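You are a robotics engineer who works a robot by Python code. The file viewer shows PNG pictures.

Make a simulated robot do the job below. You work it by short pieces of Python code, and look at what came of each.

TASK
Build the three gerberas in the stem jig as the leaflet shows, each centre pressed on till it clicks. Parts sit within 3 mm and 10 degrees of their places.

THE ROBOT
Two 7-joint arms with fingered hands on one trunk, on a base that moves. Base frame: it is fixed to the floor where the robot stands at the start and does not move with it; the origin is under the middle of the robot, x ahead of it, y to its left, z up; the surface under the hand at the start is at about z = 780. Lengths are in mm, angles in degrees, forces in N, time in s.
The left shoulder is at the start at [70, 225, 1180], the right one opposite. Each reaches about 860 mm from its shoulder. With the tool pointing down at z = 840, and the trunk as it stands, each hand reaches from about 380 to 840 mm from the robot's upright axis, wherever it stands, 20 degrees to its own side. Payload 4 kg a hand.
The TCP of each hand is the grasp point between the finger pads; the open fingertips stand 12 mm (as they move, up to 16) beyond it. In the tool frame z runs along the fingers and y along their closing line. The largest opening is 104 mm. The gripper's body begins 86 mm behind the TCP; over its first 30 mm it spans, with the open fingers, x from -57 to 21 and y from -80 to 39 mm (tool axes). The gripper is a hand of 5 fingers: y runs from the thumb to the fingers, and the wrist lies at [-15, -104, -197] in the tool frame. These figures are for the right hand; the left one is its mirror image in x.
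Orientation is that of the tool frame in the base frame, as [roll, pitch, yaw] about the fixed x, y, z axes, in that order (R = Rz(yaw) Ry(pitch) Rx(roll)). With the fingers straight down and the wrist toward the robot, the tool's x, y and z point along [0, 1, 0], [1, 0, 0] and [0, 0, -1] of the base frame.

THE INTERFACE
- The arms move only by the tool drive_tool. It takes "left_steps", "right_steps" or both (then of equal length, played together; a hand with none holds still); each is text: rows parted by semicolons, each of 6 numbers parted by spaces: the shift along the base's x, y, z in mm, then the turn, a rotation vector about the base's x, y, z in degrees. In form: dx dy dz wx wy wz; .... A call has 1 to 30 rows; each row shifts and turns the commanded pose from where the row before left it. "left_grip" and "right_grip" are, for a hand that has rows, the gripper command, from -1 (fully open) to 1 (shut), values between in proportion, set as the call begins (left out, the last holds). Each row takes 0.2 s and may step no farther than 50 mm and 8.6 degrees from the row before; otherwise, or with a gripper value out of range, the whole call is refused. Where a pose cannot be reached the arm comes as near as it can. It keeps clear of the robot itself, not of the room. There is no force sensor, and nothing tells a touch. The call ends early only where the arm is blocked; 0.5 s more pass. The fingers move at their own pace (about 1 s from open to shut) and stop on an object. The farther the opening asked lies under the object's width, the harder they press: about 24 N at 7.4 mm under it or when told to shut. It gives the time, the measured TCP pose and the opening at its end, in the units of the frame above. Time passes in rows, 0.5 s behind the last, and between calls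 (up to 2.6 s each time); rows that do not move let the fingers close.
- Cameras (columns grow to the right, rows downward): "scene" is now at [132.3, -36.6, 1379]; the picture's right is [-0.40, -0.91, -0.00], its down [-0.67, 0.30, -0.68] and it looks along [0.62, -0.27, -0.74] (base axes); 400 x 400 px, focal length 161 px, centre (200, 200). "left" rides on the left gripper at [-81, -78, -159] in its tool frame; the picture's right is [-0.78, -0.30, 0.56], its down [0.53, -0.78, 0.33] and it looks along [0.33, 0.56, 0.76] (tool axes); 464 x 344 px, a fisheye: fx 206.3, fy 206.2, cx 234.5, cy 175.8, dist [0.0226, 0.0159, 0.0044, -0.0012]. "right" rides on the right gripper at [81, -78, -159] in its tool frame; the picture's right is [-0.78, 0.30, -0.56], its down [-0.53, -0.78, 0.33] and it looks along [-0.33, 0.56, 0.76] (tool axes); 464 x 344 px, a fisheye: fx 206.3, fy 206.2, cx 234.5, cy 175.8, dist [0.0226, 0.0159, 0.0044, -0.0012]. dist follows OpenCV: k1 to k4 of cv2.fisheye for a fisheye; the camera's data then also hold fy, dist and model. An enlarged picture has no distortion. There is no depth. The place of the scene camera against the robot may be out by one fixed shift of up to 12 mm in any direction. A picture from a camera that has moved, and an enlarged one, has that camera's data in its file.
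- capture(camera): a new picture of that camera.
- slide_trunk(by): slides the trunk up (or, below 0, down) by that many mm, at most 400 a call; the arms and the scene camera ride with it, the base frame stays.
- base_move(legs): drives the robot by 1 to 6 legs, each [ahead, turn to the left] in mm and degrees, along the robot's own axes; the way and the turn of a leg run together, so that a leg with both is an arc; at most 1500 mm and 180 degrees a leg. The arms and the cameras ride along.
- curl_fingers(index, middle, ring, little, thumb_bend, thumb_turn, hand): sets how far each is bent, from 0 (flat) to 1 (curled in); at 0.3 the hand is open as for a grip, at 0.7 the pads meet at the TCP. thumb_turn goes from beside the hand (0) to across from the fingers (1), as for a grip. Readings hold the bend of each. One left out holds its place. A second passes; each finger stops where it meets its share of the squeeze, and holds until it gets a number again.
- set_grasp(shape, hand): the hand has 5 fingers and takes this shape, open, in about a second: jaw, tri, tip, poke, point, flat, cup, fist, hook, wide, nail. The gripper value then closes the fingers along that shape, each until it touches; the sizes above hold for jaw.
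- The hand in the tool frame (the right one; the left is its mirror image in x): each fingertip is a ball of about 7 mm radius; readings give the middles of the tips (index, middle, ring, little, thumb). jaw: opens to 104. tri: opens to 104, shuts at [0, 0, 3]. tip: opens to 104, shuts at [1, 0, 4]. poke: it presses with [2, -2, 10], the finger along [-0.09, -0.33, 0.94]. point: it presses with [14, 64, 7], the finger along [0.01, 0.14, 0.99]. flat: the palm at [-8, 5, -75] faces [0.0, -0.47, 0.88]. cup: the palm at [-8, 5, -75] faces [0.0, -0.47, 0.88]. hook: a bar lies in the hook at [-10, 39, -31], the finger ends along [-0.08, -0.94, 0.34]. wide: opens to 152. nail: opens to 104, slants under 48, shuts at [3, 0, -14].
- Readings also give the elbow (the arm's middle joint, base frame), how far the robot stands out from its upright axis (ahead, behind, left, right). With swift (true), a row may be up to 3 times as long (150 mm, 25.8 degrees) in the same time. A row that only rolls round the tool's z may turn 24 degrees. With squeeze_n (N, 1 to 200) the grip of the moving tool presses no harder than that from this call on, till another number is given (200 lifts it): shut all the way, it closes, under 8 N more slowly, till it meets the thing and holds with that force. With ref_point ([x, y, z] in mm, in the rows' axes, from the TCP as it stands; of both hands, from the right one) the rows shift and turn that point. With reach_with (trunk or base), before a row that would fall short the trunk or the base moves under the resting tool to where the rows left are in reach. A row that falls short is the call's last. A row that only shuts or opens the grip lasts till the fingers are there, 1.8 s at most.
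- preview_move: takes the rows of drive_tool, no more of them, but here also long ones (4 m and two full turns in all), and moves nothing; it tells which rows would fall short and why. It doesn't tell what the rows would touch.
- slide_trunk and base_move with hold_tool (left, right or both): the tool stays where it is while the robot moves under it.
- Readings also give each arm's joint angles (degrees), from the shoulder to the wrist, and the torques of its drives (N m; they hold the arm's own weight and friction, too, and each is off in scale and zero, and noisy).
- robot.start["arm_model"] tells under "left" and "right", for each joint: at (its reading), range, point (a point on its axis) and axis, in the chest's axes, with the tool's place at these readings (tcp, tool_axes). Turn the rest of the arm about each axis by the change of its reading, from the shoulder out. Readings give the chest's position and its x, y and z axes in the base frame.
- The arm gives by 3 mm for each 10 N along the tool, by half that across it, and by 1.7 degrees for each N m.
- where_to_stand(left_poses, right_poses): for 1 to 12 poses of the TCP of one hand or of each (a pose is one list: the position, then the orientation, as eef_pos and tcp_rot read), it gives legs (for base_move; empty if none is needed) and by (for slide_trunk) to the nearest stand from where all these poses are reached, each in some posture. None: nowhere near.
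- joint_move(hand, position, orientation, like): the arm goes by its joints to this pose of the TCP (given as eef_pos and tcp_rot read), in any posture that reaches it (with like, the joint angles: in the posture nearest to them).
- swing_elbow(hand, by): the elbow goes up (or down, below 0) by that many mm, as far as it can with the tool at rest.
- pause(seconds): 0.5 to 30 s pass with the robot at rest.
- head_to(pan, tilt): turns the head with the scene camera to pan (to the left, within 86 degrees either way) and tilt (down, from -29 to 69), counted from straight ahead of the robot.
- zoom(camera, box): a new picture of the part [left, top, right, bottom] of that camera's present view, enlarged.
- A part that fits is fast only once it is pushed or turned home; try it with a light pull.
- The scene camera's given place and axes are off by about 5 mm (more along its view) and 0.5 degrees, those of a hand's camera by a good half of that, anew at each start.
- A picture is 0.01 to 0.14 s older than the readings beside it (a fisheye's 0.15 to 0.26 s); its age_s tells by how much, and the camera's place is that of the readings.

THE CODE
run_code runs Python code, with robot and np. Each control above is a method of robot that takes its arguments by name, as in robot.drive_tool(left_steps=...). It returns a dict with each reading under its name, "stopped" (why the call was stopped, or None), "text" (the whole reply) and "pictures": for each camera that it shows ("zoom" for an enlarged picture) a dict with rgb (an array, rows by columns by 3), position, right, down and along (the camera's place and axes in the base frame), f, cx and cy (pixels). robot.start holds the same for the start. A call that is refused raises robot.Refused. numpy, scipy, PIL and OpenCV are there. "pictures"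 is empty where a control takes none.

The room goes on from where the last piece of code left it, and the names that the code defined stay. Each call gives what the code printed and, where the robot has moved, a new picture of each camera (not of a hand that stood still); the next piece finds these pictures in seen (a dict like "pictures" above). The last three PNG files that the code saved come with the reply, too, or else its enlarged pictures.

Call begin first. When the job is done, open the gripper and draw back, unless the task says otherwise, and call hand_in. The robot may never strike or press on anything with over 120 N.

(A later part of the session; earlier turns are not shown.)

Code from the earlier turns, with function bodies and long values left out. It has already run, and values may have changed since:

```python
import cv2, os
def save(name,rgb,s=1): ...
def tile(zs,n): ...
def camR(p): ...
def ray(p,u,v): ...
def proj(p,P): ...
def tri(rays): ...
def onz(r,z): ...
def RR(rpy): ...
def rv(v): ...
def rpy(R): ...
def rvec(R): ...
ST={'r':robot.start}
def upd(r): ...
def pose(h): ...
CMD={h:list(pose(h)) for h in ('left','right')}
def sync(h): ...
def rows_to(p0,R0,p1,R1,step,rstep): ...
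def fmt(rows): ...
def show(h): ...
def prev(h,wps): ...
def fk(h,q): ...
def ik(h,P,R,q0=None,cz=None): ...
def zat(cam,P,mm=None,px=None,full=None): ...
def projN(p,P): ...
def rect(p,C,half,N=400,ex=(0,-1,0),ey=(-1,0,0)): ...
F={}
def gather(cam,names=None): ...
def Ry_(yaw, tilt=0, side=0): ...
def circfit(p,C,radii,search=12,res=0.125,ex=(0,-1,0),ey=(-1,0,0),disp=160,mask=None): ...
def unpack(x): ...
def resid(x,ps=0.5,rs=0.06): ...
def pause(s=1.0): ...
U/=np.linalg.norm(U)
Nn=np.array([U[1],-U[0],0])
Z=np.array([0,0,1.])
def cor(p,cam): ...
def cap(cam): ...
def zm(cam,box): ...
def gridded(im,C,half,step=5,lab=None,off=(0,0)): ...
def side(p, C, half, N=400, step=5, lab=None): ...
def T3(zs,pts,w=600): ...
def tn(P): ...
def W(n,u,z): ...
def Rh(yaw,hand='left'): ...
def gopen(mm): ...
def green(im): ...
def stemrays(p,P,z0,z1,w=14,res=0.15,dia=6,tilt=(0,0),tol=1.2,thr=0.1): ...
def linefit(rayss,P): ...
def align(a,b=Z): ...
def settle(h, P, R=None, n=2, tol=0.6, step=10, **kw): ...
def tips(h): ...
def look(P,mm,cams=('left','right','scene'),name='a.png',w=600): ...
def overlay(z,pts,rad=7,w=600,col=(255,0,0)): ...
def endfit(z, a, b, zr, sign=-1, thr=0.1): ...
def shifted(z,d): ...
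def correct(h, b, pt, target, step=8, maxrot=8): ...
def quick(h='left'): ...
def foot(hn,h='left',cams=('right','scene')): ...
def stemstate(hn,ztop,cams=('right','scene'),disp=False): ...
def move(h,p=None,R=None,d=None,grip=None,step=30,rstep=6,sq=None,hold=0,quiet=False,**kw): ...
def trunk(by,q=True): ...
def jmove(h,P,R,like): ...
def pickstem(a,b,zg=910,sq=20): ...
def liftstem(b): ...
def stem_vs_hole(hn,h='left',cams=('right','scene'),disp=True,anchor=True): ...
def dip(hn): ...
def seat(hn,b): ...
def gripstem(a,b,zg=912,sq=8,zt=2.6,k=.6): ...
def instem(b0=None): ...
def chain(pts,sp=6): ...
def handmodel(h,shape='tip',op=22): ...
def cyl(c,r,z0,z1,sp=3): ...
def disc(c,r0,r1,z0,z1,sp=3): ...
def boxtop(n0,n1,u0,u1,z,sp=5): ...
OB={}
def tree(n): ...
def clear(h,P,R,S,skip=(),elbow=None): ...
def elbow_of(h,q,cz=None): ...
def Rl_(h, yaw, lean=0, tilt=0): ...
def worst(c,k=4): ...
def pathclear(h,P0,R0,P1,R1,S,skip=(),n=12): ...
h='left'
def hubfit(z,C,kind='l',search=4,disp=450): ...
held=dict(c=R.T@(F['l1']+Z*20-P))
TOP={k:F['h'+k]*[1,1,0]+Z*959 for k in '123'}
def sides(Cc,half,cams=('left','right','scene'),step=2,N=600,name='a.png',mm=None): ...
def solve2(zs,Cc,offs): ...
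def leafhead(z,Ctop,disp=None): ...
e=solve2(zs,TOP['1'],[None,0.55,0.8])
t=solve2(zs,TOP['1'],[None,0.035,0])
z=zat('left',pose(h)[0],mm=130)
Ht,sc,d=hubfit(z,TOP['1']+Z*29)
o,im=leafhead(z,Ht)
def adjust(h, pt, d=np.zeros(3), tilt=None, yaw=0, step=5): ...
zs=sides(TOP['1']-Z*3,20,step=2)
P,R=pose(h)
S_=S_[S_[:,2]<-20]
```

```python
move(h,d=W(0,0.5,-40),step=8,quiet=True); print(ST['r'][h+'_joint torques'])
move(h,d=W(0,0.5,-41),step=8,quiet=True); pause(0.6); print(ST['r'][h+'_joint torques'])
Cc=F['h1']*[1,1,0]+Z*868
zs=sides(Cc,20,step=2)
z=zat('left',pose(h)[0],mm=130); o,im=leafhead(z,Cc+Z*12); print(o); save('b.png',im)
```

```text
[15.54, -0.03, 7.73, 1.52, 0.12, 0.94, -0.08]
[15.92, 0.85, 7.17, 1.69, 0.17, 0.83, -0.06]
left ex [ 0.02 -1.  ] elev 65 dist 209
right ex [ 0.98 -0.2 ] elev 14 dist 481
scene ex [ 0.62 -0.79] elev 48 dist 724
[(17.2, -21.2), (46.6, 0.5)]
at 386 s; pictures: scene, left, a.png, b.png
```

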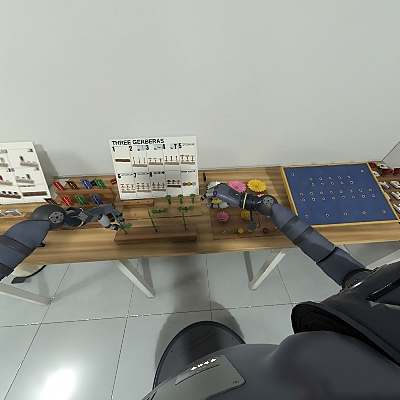

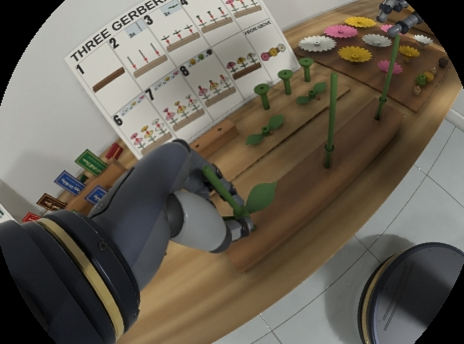

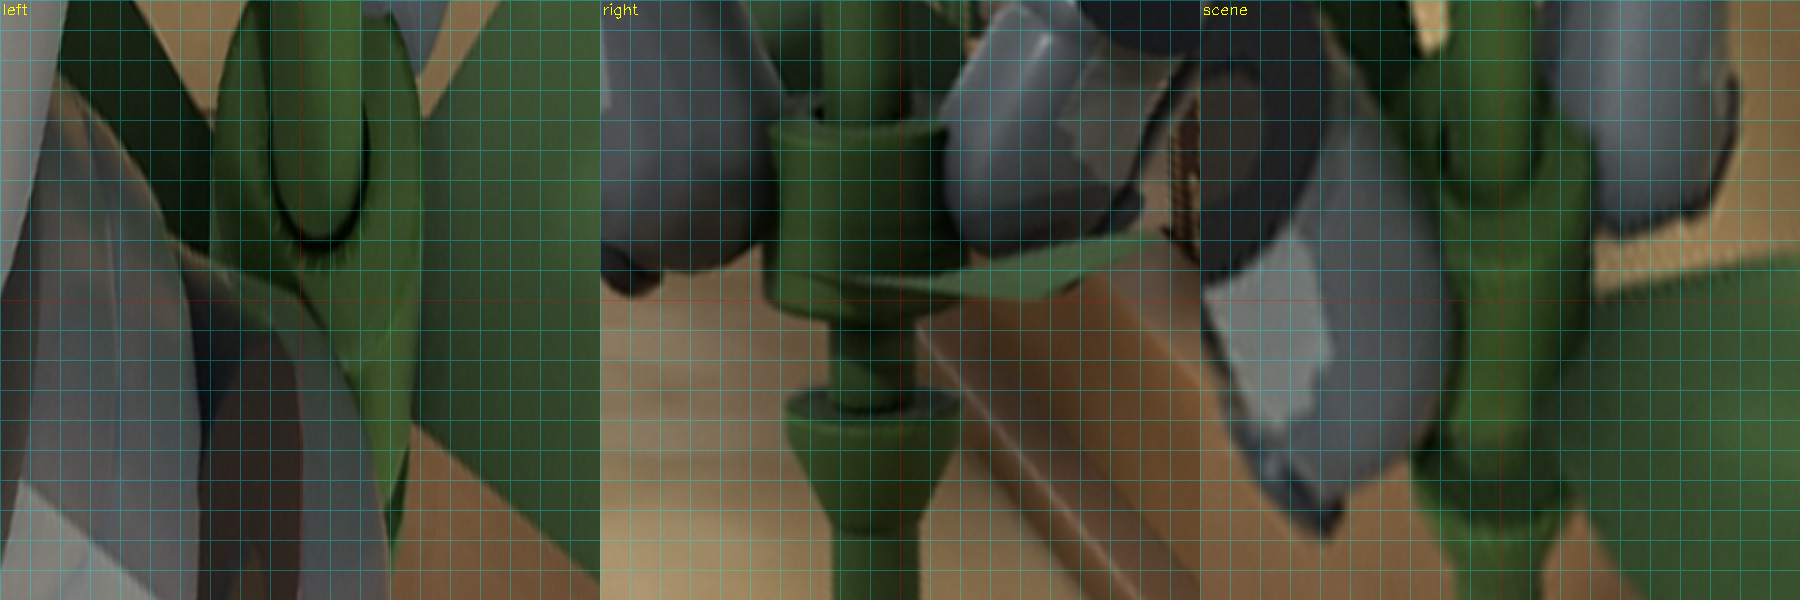

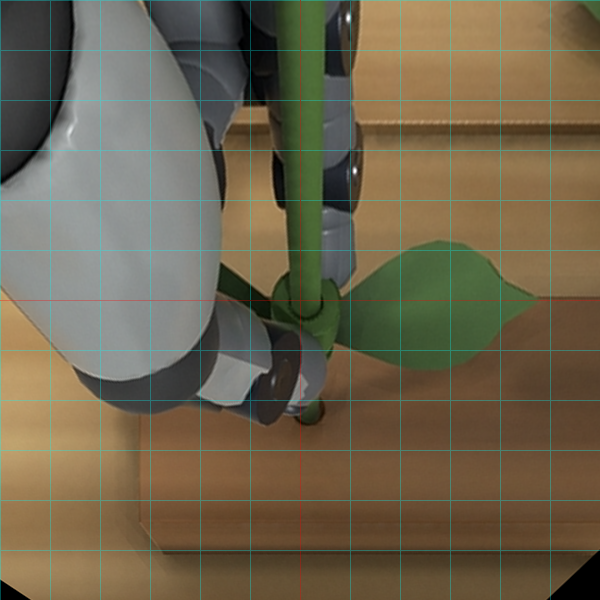

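```python
move(h,d=W(0.5,0.3,-7.3),step=3,quiet=True); pause(0.3)
move(h,grip=gopen(24),hold=3,quiet=True); pause(0.5)
R=CMD[h][1]
move(h,d=Z*15,step=6,quiet=True); move(h,d=-R[:,2]*50,step=12,quiet=True); move(h,d=Z*80,quiet=True); pause(0.8)
Cc=F['h1']*[1,1,0]+Z*868
zs=sides(Cc,20,step=2)
z=zat('left',Cc,mm=130); o,im=leafhead(z,Cc+Z*5); print(o); save('b.png',im)
```

```text
Traceback (most recent call last):
  File "code61", line 2, in <module>
    move(h,d=W(0.5,0.3,-7.3),step=3,quiet=True); pause(0.3)
                                                 ~~~~~^^^^^
  File "code13", line 3, in pause
    def pause(s=1.0): return upd(robot.pause(seconds=s))
                                 ~~~~~~~~~~~^^^^^^^^^^^
Refused: 0.3 is not a number from 0.5 to 30
at 387 s; pictures: scene, left
```

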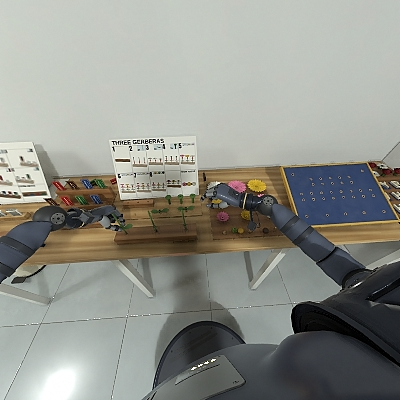

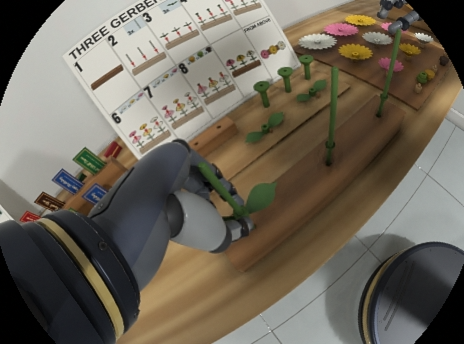

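```python
def pause(s=1.0): return upd(robot.pause(seconds=max(s,0.5)))
move(h,grip=gopen(24),hold=3,quiet=True); pause(0.5)
R=CMD[h][1]
move(h,d=Z*15,step=6,quiet=True); move(h,d=-R[:,2]*50,step=12,quiet=True); move(h,d=Z*80,quiet=True); pause(0.8)
Cc=F['h1']*[1,1,0]+Z*868
zs=sides(Cc,20,step=2)
z=zat('left',Cc,mm=130); o,im=leafhead(z,Cc+Z*5); print(o); save('b.png',im)
```

```text
left ex [-0.18 -0.98] elev 75 dist 336
right ex [ 0.98 -0.2 ] elev 14 dist 481
scene ex [ 0.62 -0.79] elev 49 dist 725
[(45.2, 0.8), (46.4, 1.7)]
at 394 s; pictures: scene, left, a.png, b.png
```

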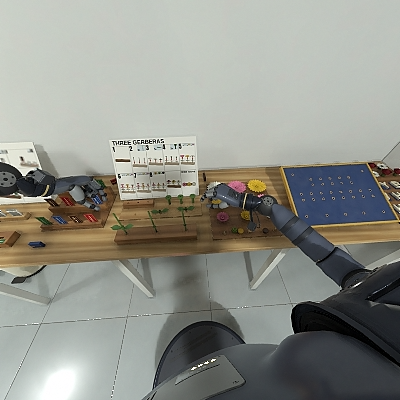

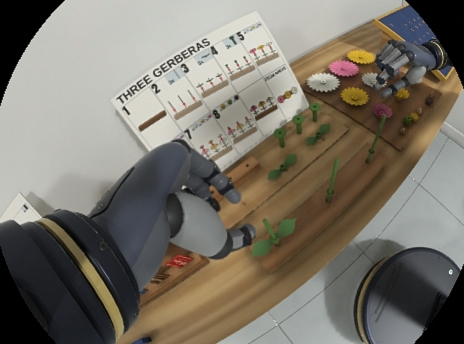

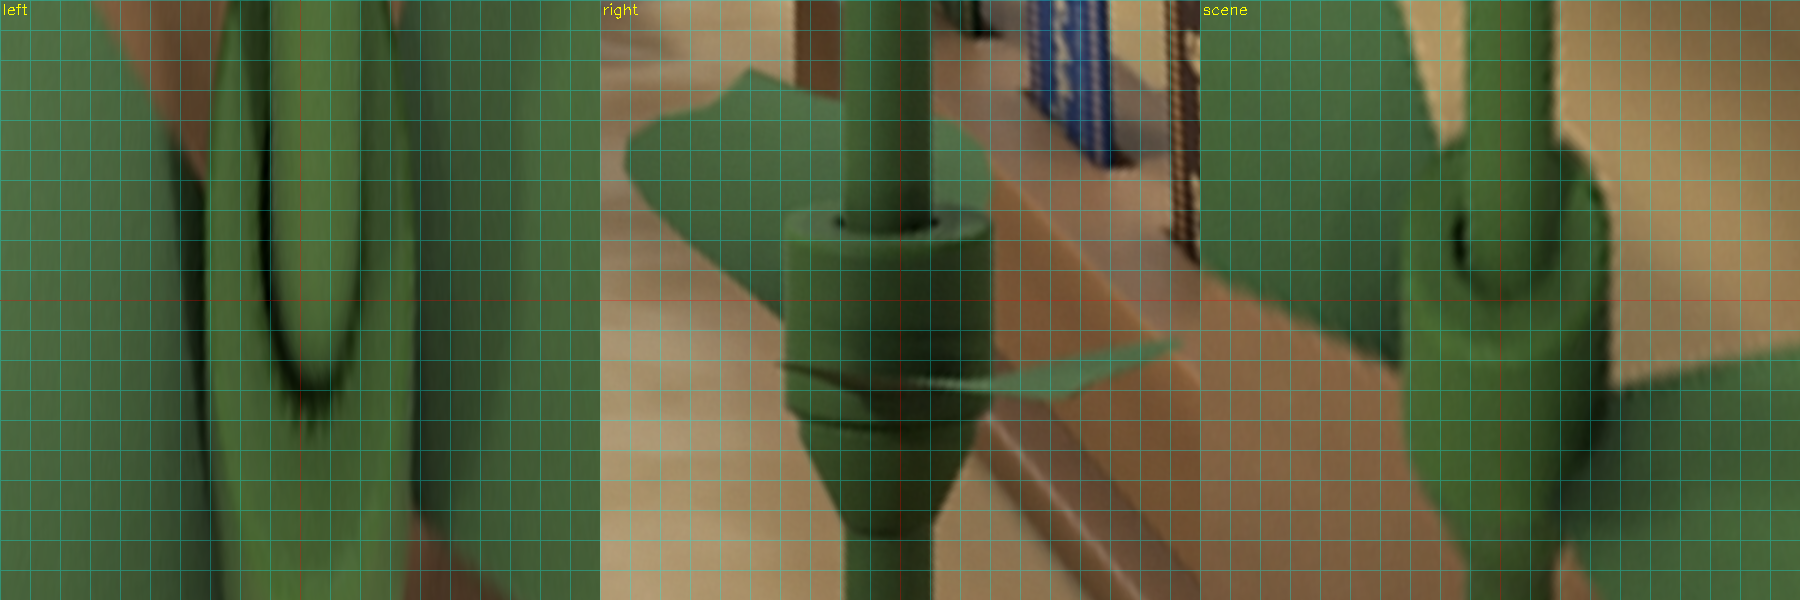

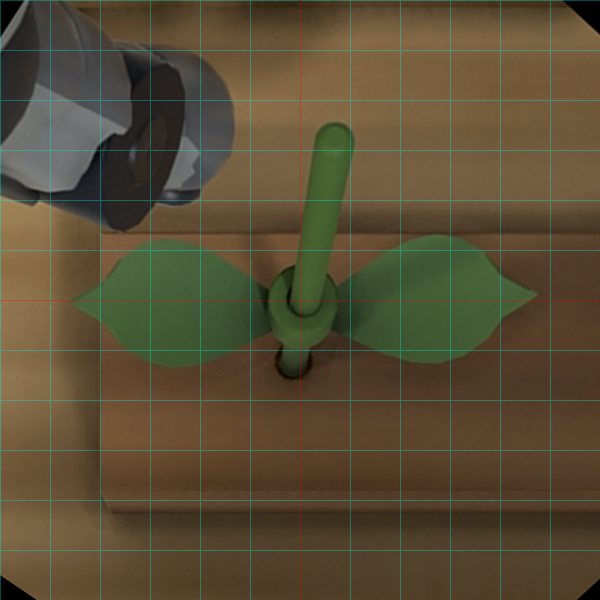

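```python
def leafob(c,z): return [c*[1,1,0]+W(s*w,sg*r,z+r*.3) for r,w in ((8,3),(11,5),(14,7.5),(18,10),(22,12),(27,13),(32,12),(37,9),(42,4),(47,0)) for s in np.linspace(-1,1,7) for sg in (1,-1)]
OB.pop('l1'); OB['leaf1']=leafob(F['h1'],862)
def search(ln,hands,yaws,leans,tilts,top=5):
  for h_ in hands:
    S1=handmodel(h_,op=22); res=[]
    for yaw in yaws:
      for lean in leans:
        for tilt in tilts:
            R=Rl_(h_,yaw,lean,tilt); P=F[ln]-Z*3.6-R[:,2]*3.4
            c=clear(h_,P,R,S1); soft={n:c.pop(n) for n in list(c) if n in(ln,'peg'+ln[1],'table')}
            res.append((min(min(c.values()),6+4*min(soft.values())),yaw,lean,tilt,worst(c,2),worst(soft,2)))
    res.sort(key=lambda x:-x[0]); print(ln,h_)
    for r_ in res[:top]:
        R=Rl_(h_,*r_[1:4]); P=F[ln]-Z*3.6-R[:,2]*3.4
        print('   ',round(r_[0],1),r_[1:],ik(h_,P,R)[1:],pathclear(h_,P+Z*150,R,P,R,S1,skip=(ln,'peg'+ln[1]))[:3])
search('l2',['left'],range(-30,16,5),(15,20,25),(0,))
search('l3',['left','right'],range(-50,51,5),(-10,0,10,20,30),(0,8,15))
```

```text
l2 left
    14.5 (5, 15, 0, [('rack', 14.5), ('stem2', 22.7)], [('table', 2.3), ('peg2', 2.3)]) (0.0, 26) [('table', 2.3), ('rack', 14.5), ('stem1', 21.1)]
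    12.8 (10, 20, 0, [('stem1', 14.6), ('rack', 15.4)], [('peg2', 1.7), ('table', 2.4)]) (0.0, 28) [('table', 2.4), ('stem1', 14.0), ('rack', 15.4)]
    12.7 (10, 15, 0, [('stem2', 13.1), ('rack', 17.1)], [('peg2', 1.7), ('table', 2.3)]) (0.0, 26) [('table', 2.3), ('stem2', 13.1), ('rack', 17.1)]
    11.9 (0, 15, 0, [('rack', 11.9), ('stem1', 18.9)], [('table', 2.3), ('peg2', 3.1)]) (0.0, 26) [('table', 2.3), ('rack', 11.9), ('stem1', 14.0)]
    10.6 (15, 20, 0, [('stem2', 13.4), ('rack', 13.5)], [('peg2', 1.2), ('table', 2.4)]) (0.0, 28) [('table', 2.4), ('stem2', 13.4), ('rack', 13.5)]
l3 left
    2.5 (-30, -10, 8, [('c3', 2.5), ('stem3', 3.1)], [('table', 1.1), ('peg3', 1.4)]) (0.0, 11) [('table', 1.1), ('c3', 2.5), ('stem3', 3.1)]
    2.4 (-40, -10, 0, [('c3', 2.4), ('stem3', 4.4)], [('l3', 1.0), ('table', 2.3)]) (0.0, 2) [('table', 2.3), ('c3', 2.4), ('stem3', 4.4)]
    1.7 (40, 10, 15, [('c2', 3.4), ('stem3', 7.2)], [('table', -1.1), ('l3', -0.7)]) (10.1, 0) [('table', -1.1), ('c2', 3.4), ('stem3', 7.2)]
    1.4 (40, 0, 15, [('c2', 1.4), ('c3', 28.8)], [('table', -1.1), ('l3', -0.8)]) (34.7, 0) [('table', -1.1), ('c2', 1.4), ('stem3', 15.9)]
    0.3 (40, -10, 15, [('c2', 0.3), ('c3', 21.8)], [('table', -1.1), ('l3', -1.0)]) (60.7, 0) [('table', -1.1), ('c2', 0.3), ('stem3', 21.7)]
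l3 right
    7.9 (-30, 0, 8, [('c3', 7.9), ('c2', 11.5)], [('table', 1.1), ('peg3', 1.5)]) (0.0, 15) [('stem3', -17.9), ('table', 1.1), ('c3', 7.9)]
    7.4 (-35, -10, 8, [('c2', 7.4), ('c3', 9.0)], [('table', 1.1), ('l3', 1.2)]) (0.0, 11) [('stem3', -1.3), ('table', 1.1), ('c2', 7.4)]
    6.0 (-35, 0, 8, [('c3', 6.0), ('c2', 14.3)], [('table', 1.1), ('l3', 1.3)]) (0.0, 14) [('stem3', -15.9), ('table', 1.1), ('c3', 6.0)]
    6.0 (-25, 0, 0, [('c3', 6.0), ('c2', 9.1)], [('peg3', 1.5), ('table', 2.3)]) (0.0, 31) [('table', 2.3), ('c3', 6.0), ('c2', 9.1)]
    5.7 (-20, 0, 0, [('c2', 5.7), ('c3', 9.0)], [('peg3', 0.4), ('table', 2.3)]) (0.0, 33) [('table', 2.3), ('c2', 5.7), ('c3', 9.0)]
at 394 s; pictures: none, as the robot has not moved
```

```python
def approach(h,C,Rg,depth,kind,op=22,hi=200,skip=()):
    Pg=C-Z*depth-Rg[:,2]*3.4+Rg[:,1]*0.3
    P,R=pose(h); S_=handmodel(h,op=op)
    print('path',pathclear(h,P,R,Pg+Z*hi,Rg,S_),pathclear(h,Pg+Z*hi,Rg,Pg,Rg,S_))
    move(h,Pg+Z*hi,Rg,grip=gopen(op),quiet=True); move(h,Pg+Z*90,quiet=True)
    el=np.array(ST['r'][h+'_elbow']); c=clear(h,Pg,Rg,S_,skip,el-Z*45); print('with elbow',worst(c))
    assert min(v for k,v in c.items() if k.startswith('stem') or k.startswith('fl'))>3
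    settle(h,Pg+Z*22,step=15)
    z=zat(h,C,mm=60); H,sc,d=hubfit(z,C,kind); print('seen',tn(H-C),sc)
    if sc>0.17 and np.linalg.norm(H-C)<3: Pg=Pg+(H-C)*0.7
    settle(h,Pg,step=6); return Pg
def closelift(h,C,sq=5,lift=20,mm=100):
    move(h,grip=1,sq=sq,hold=8,quiet=True); pause(1); print(np.array(ST['r'][h+'_fingertips'])[[0,1,4]].ravel(),ST['r'][h+'_opening'])
    P,R=pose(h); held.clear(); held.update(c=R.T@(C-P))
    move(h,d=Z*lift,step=6,quiet=True); pause(1); print(np.array(ST['r'][h+'_fingertips'])[[0,1,4]].ravel(),ST['r'][h+'_opening'])
    return look(C+Z*lift,mm,name='b.png')
h='left'; move(h,d=Z*30,quiet=True)
Pg=approach(h,F['l2'],Rl_(h,0,18),3.6,'l',hi=230)
zs=closelift(h,F['l2'])
assert ST['r'][h+'_opening']>7
move(h,d=Z*190,step=20,quiet=True)
settle(h,TOP['2']+Z*(12+10)-CMD[h][1]@held['c'],step=20); pause(0.5)
zs=sides(TOP['2']+Z*8,20)
z=zat(h,pose(h)[0],mm=130); Ht,sc,d=hubfit(z,TOP['2']+Z*22); print(tn(Ht-TOP['2']),sc)
o,im=leafhead(z,Ht); print(o); save('c.png',im)
```

```text
path [('stem1', 73.6), ('stem2', 103.9), ('leaf1', 156.6), ('stem3', 174.4), ('leaflet', 180.8)] [('table', 2.3), ('peg2', 2.9), ('stem1', 5.7), ('rack', 10.4), ('l2', 10.4)]
with elbow [('stem1', 2.0), ('table', 2.3), ('peg2', 2.9), ('rack', 10.4)]
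Traceback (most recent call last):
  File "code64", line 19, in <module>
    Pg=approach(h,F['l2'],Rl_(h,0,18),3.6,'l',hi=230)
  File "code64", line 8, in approach
    assert min(v for k,v in c.items() if k.startswith('stem') or k.startswith('fl'))>3
           ^^^^^^^^^^^^^^^^^^^^^^^^^^^^^^^^^^^^^^^^^^^^^^^^^^^^^^^^^^^^^^^^^^^^^^^^^^^
AssertionError
at 398 s; pictures: scene, left
```

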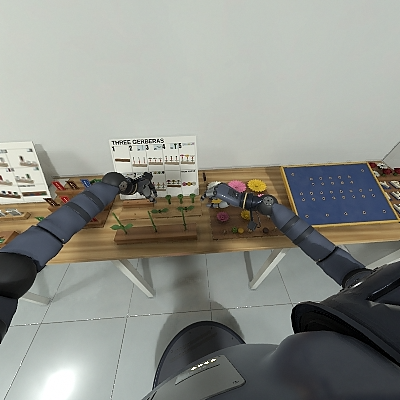

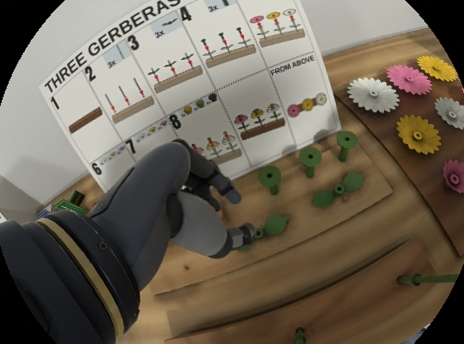

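```python
el=np.array(ST['r'][h+'_elbow']); print(tn(el)); S_=handmodel(h)
for yaw in (0,5,10):
    for lean in (10,14,18):
        R=Rl_(h,yaw,lean); P=F['l2']-Z*3.6-R[:,2]*3.4
        c=clear(h,P,R,S_,('table','l2'),el-Z*45); c.pop('table'); print(yaw,lean,worst(c))
```

```text
[ 265.36  377.52 1099.9 ]
0 10 [('peg2', 3.1), ('rack', 14.1), ('stem2', 20.8), ('c1', 22.8)]
0 14 [('peg2', 3.1), ('rack', 12.4), ('stem1', 12.9), ('c1', 25.5)]
0 18 [('stem1', 2.1), ('peg2', 3.1), ('rack', 10.6), ('c1', 28.1)]
5 10 [('peg2', 2.3), ('stem2', 12.3), ('rack', 16.4), ('c1', 25.9)]
5 14 [('peg2', 2.3), ('rack', 14.8), ('stem1', 19.6), ('stem2', 20.5)]
5 18 [('peg2', 2.4), ('stem1', 8.6), ('rack', 13.6), ('stem2', 29.8)]
10 10 [('peg2', 1.7), ('stem2', 4.5), ('rack', 18.7), ('c1', 29.2)]
10 14 [('peg2', 1.7), ('stem2', 11.1), ('rack', 17.4), ('stem1', 27.1)]
10 18 [('peg2', 1.7), ('rack', 16.0), ('stem1', 16.1), ('stem2', 19.5)]
at 398 s; pictures: none, as the robot has not moved
```

```python
Pg=approach(h,F['l2'],Rl_(h,6,16),3.4,'l',hi=100)
zs=closelift(h,F['l2'])
assert ST['r'][h+'_opening']>7
move(h,d=Z*190,step=20,quiet=True)
settle(h,TOP['2']+Z*(12+10)-CMD[h][1]@held['c'],step=20); pause(0.5)
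zs=sides(TOP['2']+Z*8,20)
z=zat(h,pose(h)[0],mm=130); Ht,sc,d=hubfit(z,TOP['2']+Z*22); print(tn(Ht-TOP['2']),sc)
o,im=leafhead(z,Ht); print(o); save('c.png',im)
```

```text
path [('c1', 56.3), ('stem2', 71.6), ('rack', 72.2), ('stem1', 72.4), ('peg2', 87.1)] [('peg2', 2.1), ('table', 2.5), ('l2', 9.6), ('rack', 14.6), ('stem1', 19.2)]
with elbow [('peg2', 2.1), ('table', 2.5), ('l2', 9.6), ('rack', 14.6)]
left at [659.86 185.82 821.2 ] miss [ 2.08 -0.85  0.53] rerr [-0.02 -0.09 -0.14] open 22.7 q [ 64.   6. -80.  50.  56. -40.  41.] elb [ 263.  353. 1073.]
seen [ 0.1  -2.15  0.  ] 0.22296394407749176
left at [657.97 185.76 799.2 ] miss [0.11 0.6  0.53] rerr [-0.02 -0.09 -0.14] open 22.7 q [ 62.   4. -80.  46.  56. -37.  39.] elb [ 262.  342. 1065.]
[ -1.5  11.2   3.7   9.3  -2.6 -57.    0.4 -12.9   4. ] 11.3
[ -1.5  11.2   3.7   9.3  -2.6 -57.    0.1 -13.1   1.9] 11.8
left at [523.44 181.7  982.  ] miss [-0.17  0.42 -0.3 ] rerr [ 0.    0.   -0.06] open 11.9 q [ 73.  29. -77. 104.  51. -66.  67.] elb [ 207.  467. 1132.]
left ex [ 0.48 -0.88] elev 66 dist 212
right ex [ 0.96 -0.27] elev 3 dist 345
scene ex [ 0.41 -0.91] elev 47 dist 607
[-1.43  0.27 22.  ] 0.20737487077713013
[(52.0, 35.0), (45.3, 13.8)]
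at 418 s; pictures: scene, left, b.png, a.png, c.png
```

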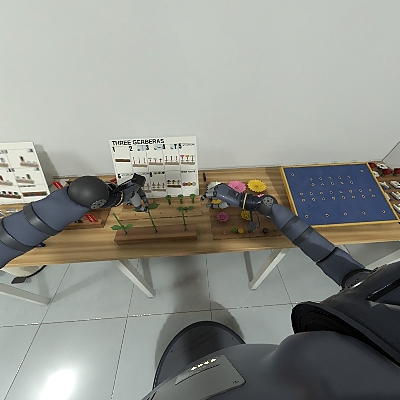

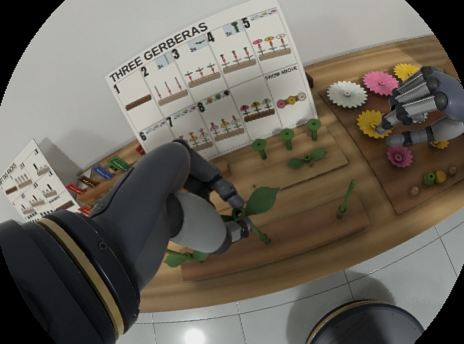

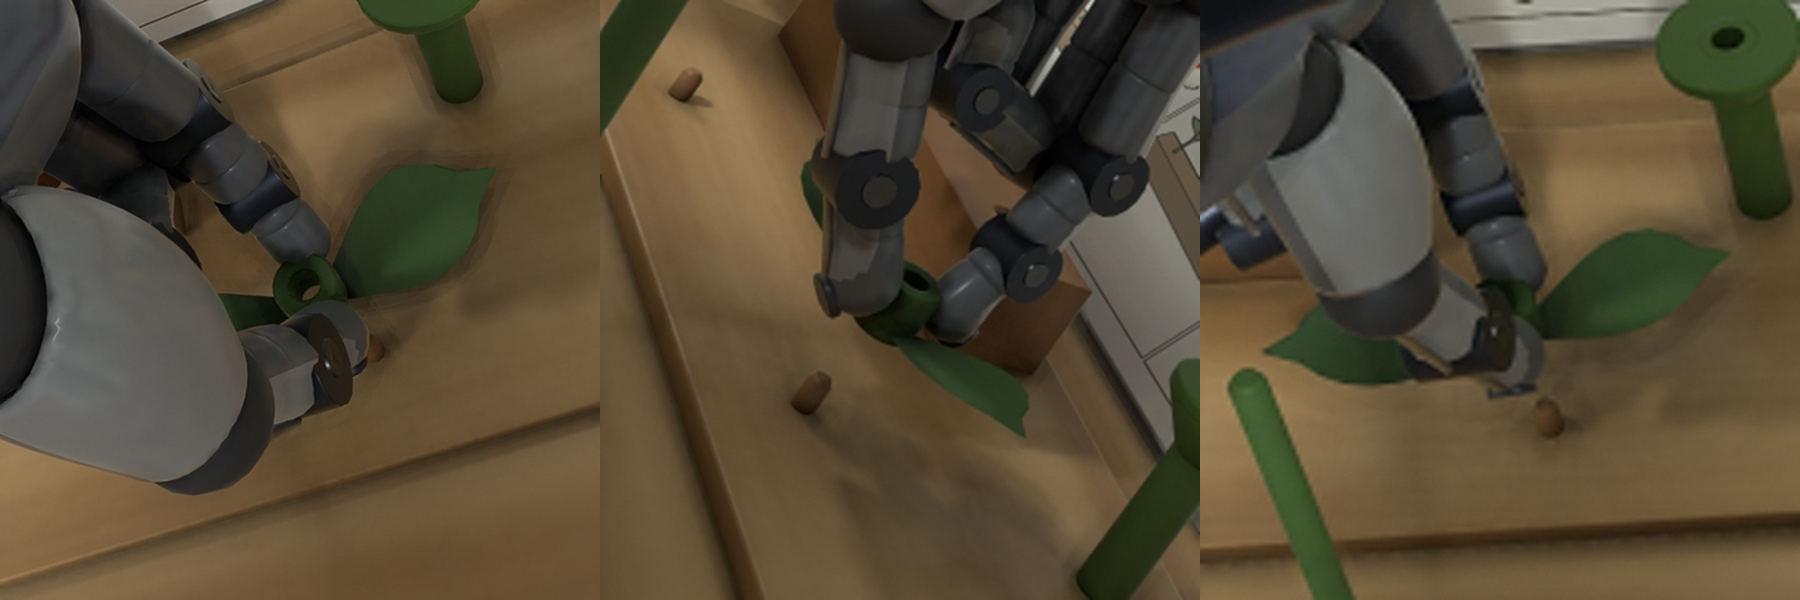

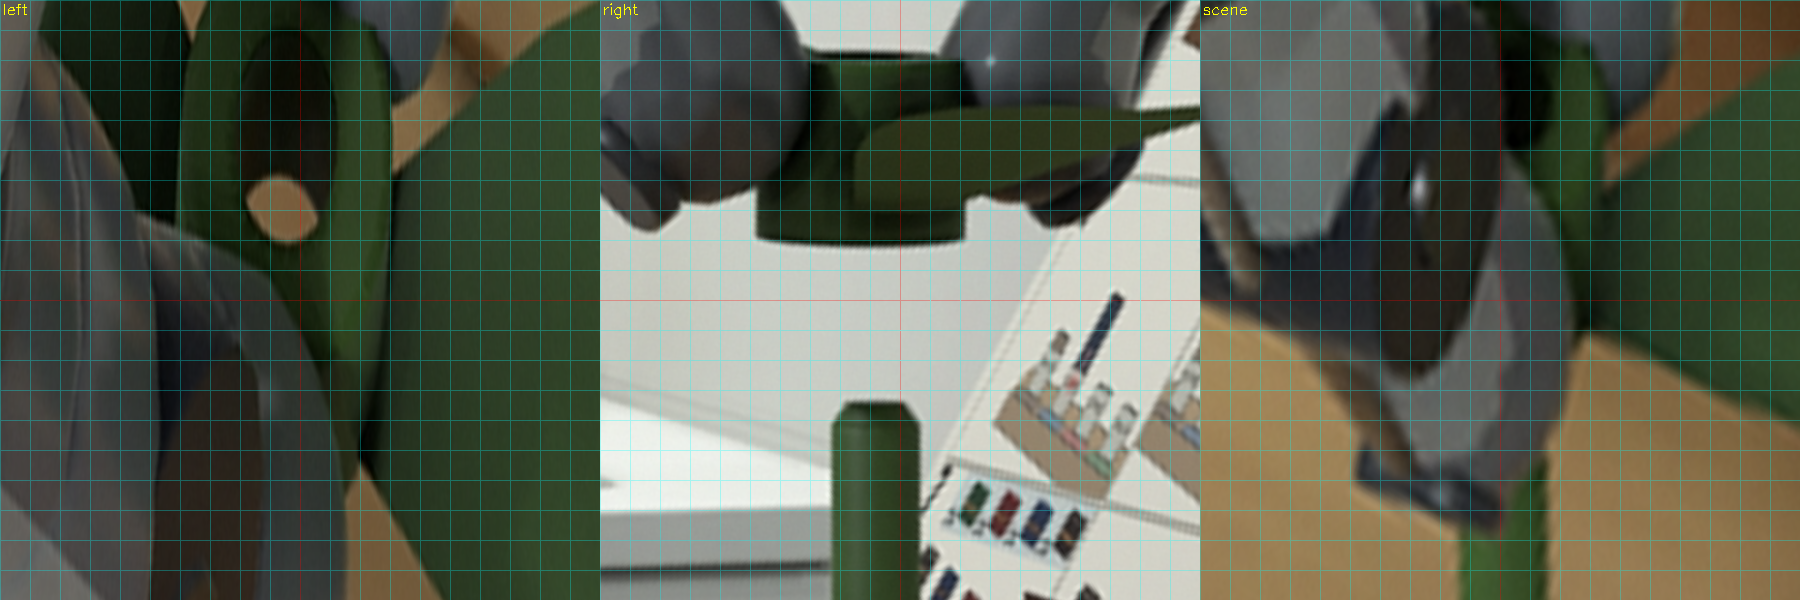

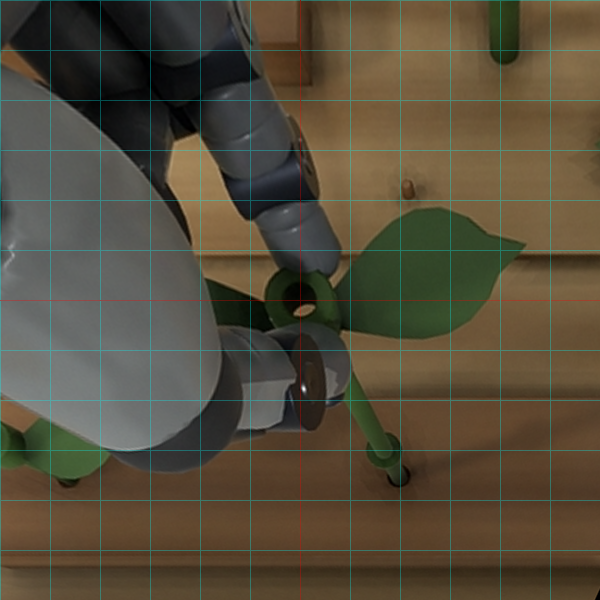

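```python
def latstem(z,P,z0,z1,w=8):
    r=stemrays(z,P,z0,z1,w=w,tol=1.0)
    d=P-z['position']; d[2]=0; d/=np.linalg.norm(d); ex=np.array([d[1],-d[0],0])
    if len(r)<12: return None,ex,0
    Q=np.array([o+dd*((P-o)@d)/(dd@d) for o,dd in r]); x=(Q-P)@ex; zz=Q[:,2]-P[2]
    k=np.polyfit(zz,x,1); m=np.abs(np.polyval(k,zz)-x)<0.4
    if m.sum()>10: k=np.polyfit(zz[m],x[m],1)
    return k,ex,(int(m.sum()),round(float(zz[m].min())),round(float(zz[m].max())))
def ownlat(h,k,hubz,kind='l',z0=870):
    z=zat(h,TOP[k]-Z*20,mm=90); Ht,sc,d=hubfit(z,TOP[k]*[1,1,0]+Z*hubz,kind)
    kk,ex,n=latstem(z,TOP[k],z0,955)
    print('own: hub',round((Ht-TOP[k])@ex,2),'stem',kk,n,'ex',tn(ex)[:2],'sc',round(sc,2),'Ht',tn(Ht-TOP[k])); return Ht,kk,ex
adjust(h,TOP['2']+Z*12,W(1,0,-7.5),None,-13.5)
zs=sides(TOP['2']+Z*3,15,step=1,mm=45)
Ht,kk,ex=ownlat(h,'2',974.5)
```

```text
left ex [ 0.24 -0.97] elev 66 dist 210
right ex [ 0.96 -0.27] elev 4 dist 345
scene ex [ 0.41 -0.91] elev 47 dist 611
own: hub -1.57 stem [-0.   -0.17] (92, -86, -40) ex [ 0.24 -0.97] sc 0.19 Ht [-0.3   1.54 15.5 ]
at 421 s; pictures: scene, left, a.png
```

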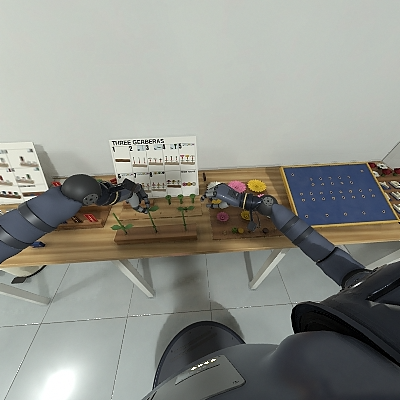

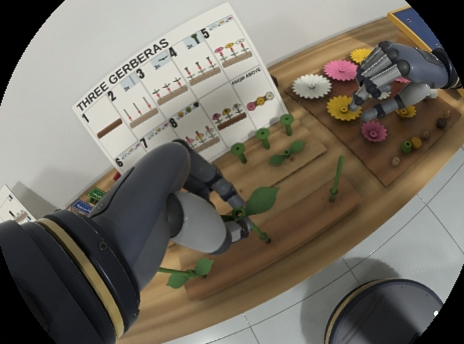

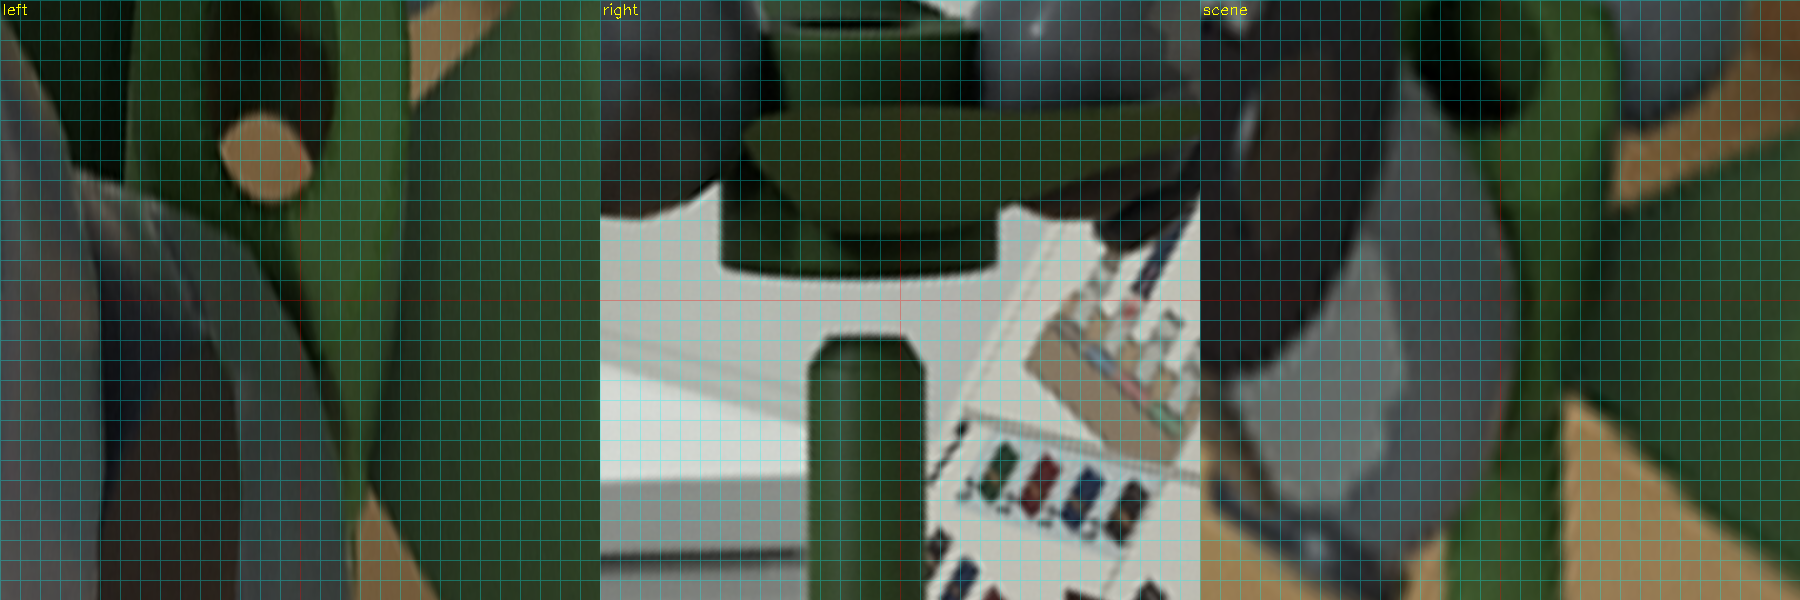

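```python
e=solve2(zs,TOP['2'],[-1.5,-0.37,-1.45]); print(tn(e))
adjust(h,TOP['2'],-e-Z*1.5)
Ht,kk,ex=ownlat(h,'2',973)
zs=sides(TOP['2']+Z*3,15,step=1,mm=45,name='b.png')
if abs((Ht-TOP['2'])@ex-kk[1])<0.8:
    print(ST['r'][h+'_joint torques']); move(h,d=-Z*11,step=2.5,quiet=True); pause(0.5); print(ST['r'][h+'_joint torques'])
    zs=sides(TOP['2']-Z*3,20,step=2)
    P,R=pose(h); S_=handmodel(h,op=10); S_=S_[S_[:,2]<-20]
    for dz in (30,50,70,80,89): print(dz,worst(clear(h,P-Z*dz,R,S_,elbow=np.array(ST['r'][h+'_elbow'])-Z*dz/2),3))
```

```text
[0.06 1.59 0.  ]
own: hub 0.32 stem [-0.   -0.12] (78, -87, -48) ex [ 0.26 -0.97] sc 0.19 Ht [-0.62 -0.49 14.  ]
left ex [ 0.26 -0.97] elev 65 dist 208
right ex [ 0.96 -0.27] elev 4 dist 345
scene ex [ 0.41 -0.91] elev 47 dist 611
[15.86, -1.1, 7.78, 0.85, -0.29, 0.85, -0.07]
[15.95, -1.32, 7.95, 0.86, -0.3, 0.81, -0.12]
left ex [ 0.27 -0.96] elev 65 dist 204
right ex [ 0.96 -0.27] elev 5 dist 346
scene ex [ 0.41 -0.91] elev 48 dist 615
30 [('stem2', 5.8), ('stem1', 57.6), ('leaf1', 84.2)]
50 [('stem2', 5.5), ('stem1', 51.7), ('leaf1', 65.3)]
70 [('stem2', 5.4), ('stem1', 43.4), ('leaf1', 47.1)]
80 [('stem2', 5.5), ('leaf1', 38.6), ('stem1', 40.9)]
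89 [('stem2', 3.5), ('leaf1', 31.5), ('stem1', 39.4)]
at 424 s; pictures: scene, left, b.png, a.png
```

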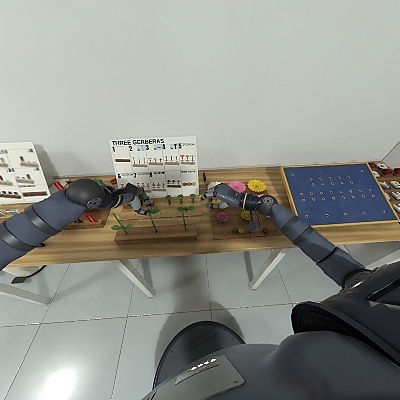

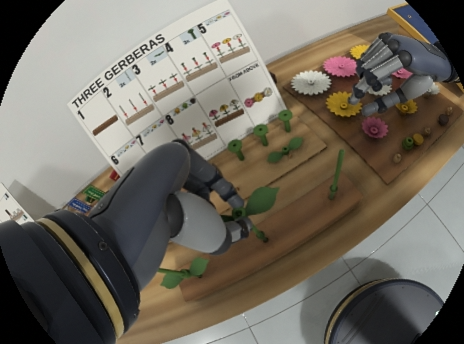

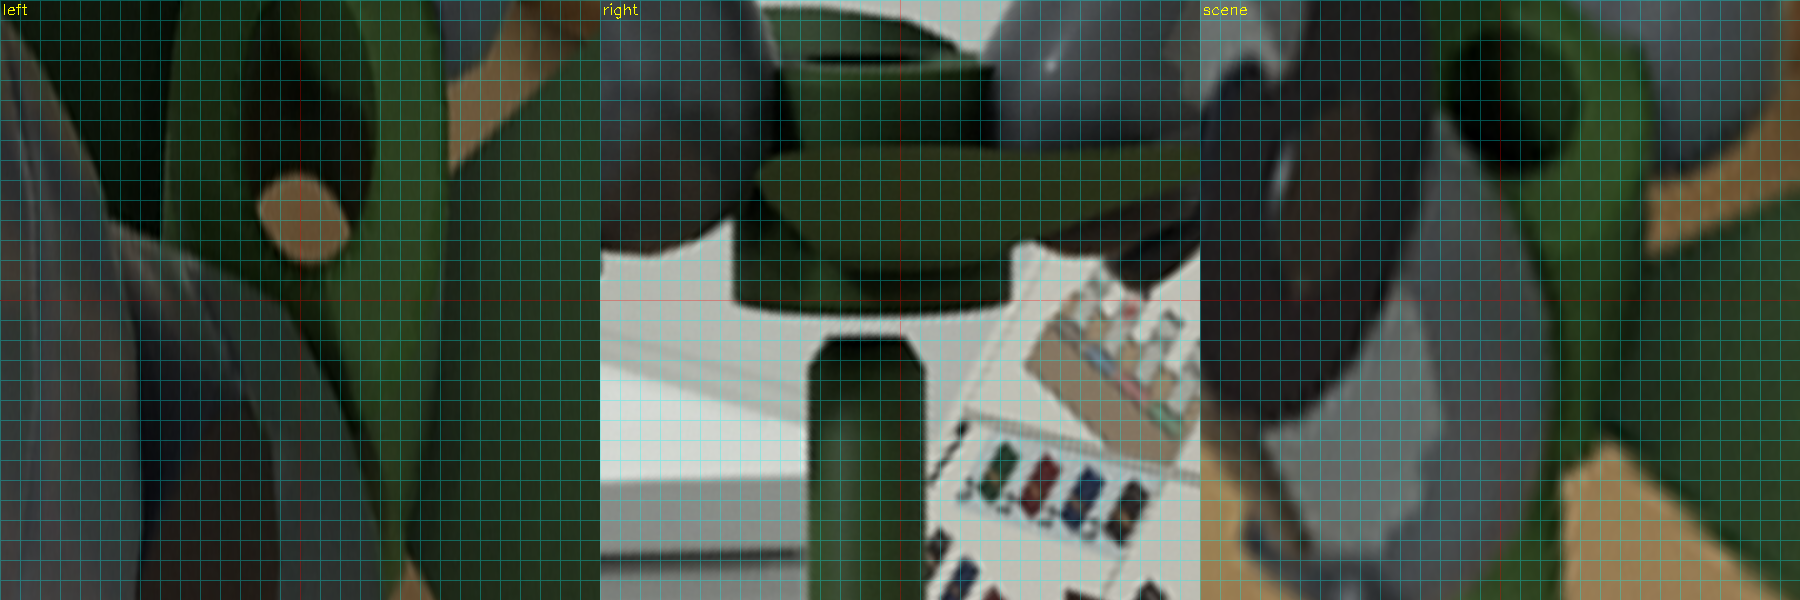

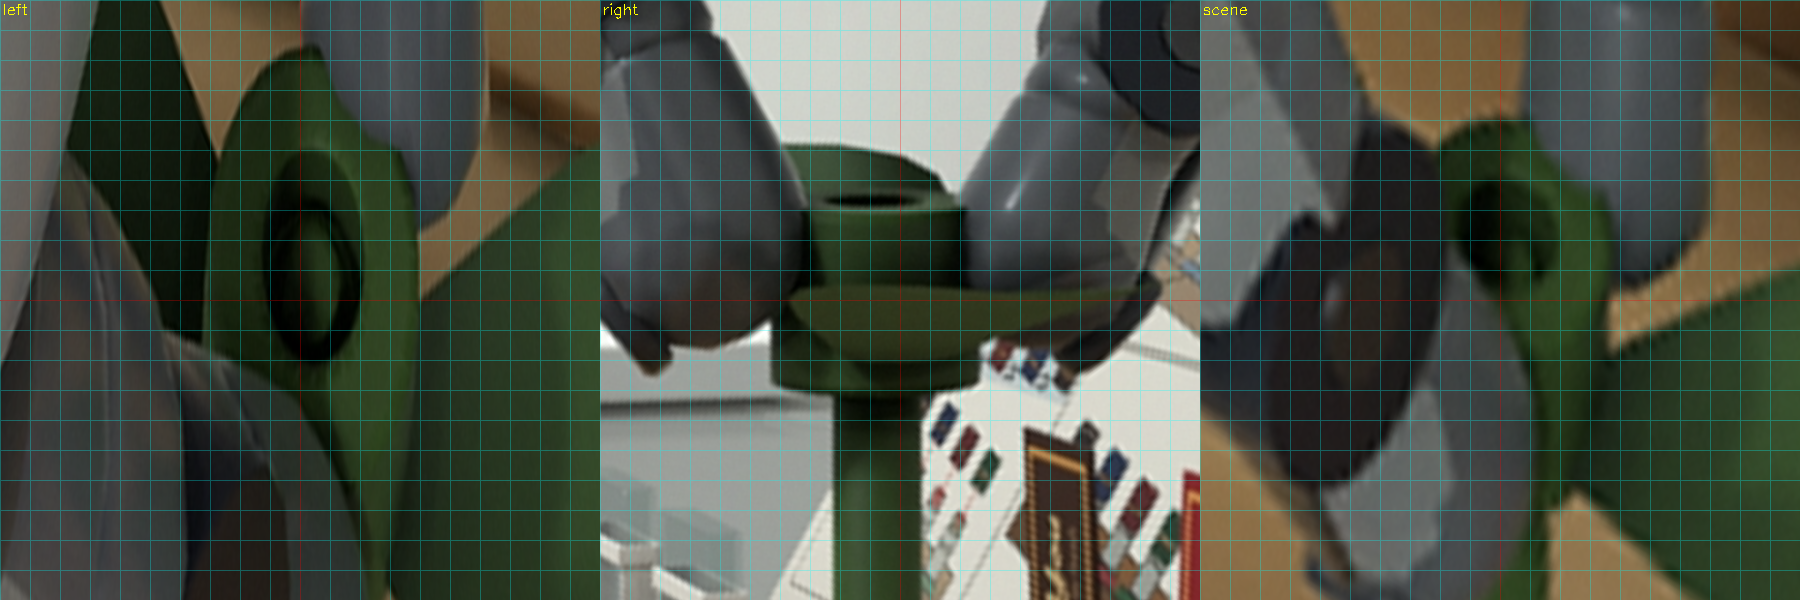

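```python
move(h,d=W(0,0.3,-45),step=8,quiet=True); print(ST['r'][h+'_joint torques'])
move(h,d=W(0,0.3,-38),step=8,quiet=True); print(ST['r'][h+'_joint torques'])
move(h,d=W(0,0,-5.5),step=3,quiet=True); pause(0.5); print(ST['r'][h+'_joint torques'])
def release(h,op=24,back=50,up=80):
    move(h,grip=gopen(op),hold=3,quiet=True); pause(0.5); R=CMD[h][1]
    move(h,d=Z*15,step=6,quiet=True); move(h,d=-R[:,2]*back,step=12,quiet=True); move(h,d=Z*up,quiet=True); pause(0.8)
release(h)
Cc=F['h2']*[1,1,0]+Z*868
zs=sides(Cc,20,step=2)
z=zat('left',Cc,mm=130); o,im=leafhead(z,Cc+Z*5); print(o); save('b.png',im)
```

```text
[14.97, -2.08, 7.68, 1.44, -0.34, 0.93, -0.04]
[15.22, -2.16, 7.46, 1.43, -0.21, 0.89, -0.17]
[15.77, -1.15, 7.68, 1.85, -0.24, 0.87, -0.08]
left ex [ 0.11 -0.99] elev 76 dist 337
right ex [ 0.96 -0.27] elev 19 dist 364
scene ex [ 0.41 -0.91] elev 53 dist 683
[(45.8, 0.8), (46.0, 1.0)]
at 435 s; pictures: scene, left, a.png, b.png
```

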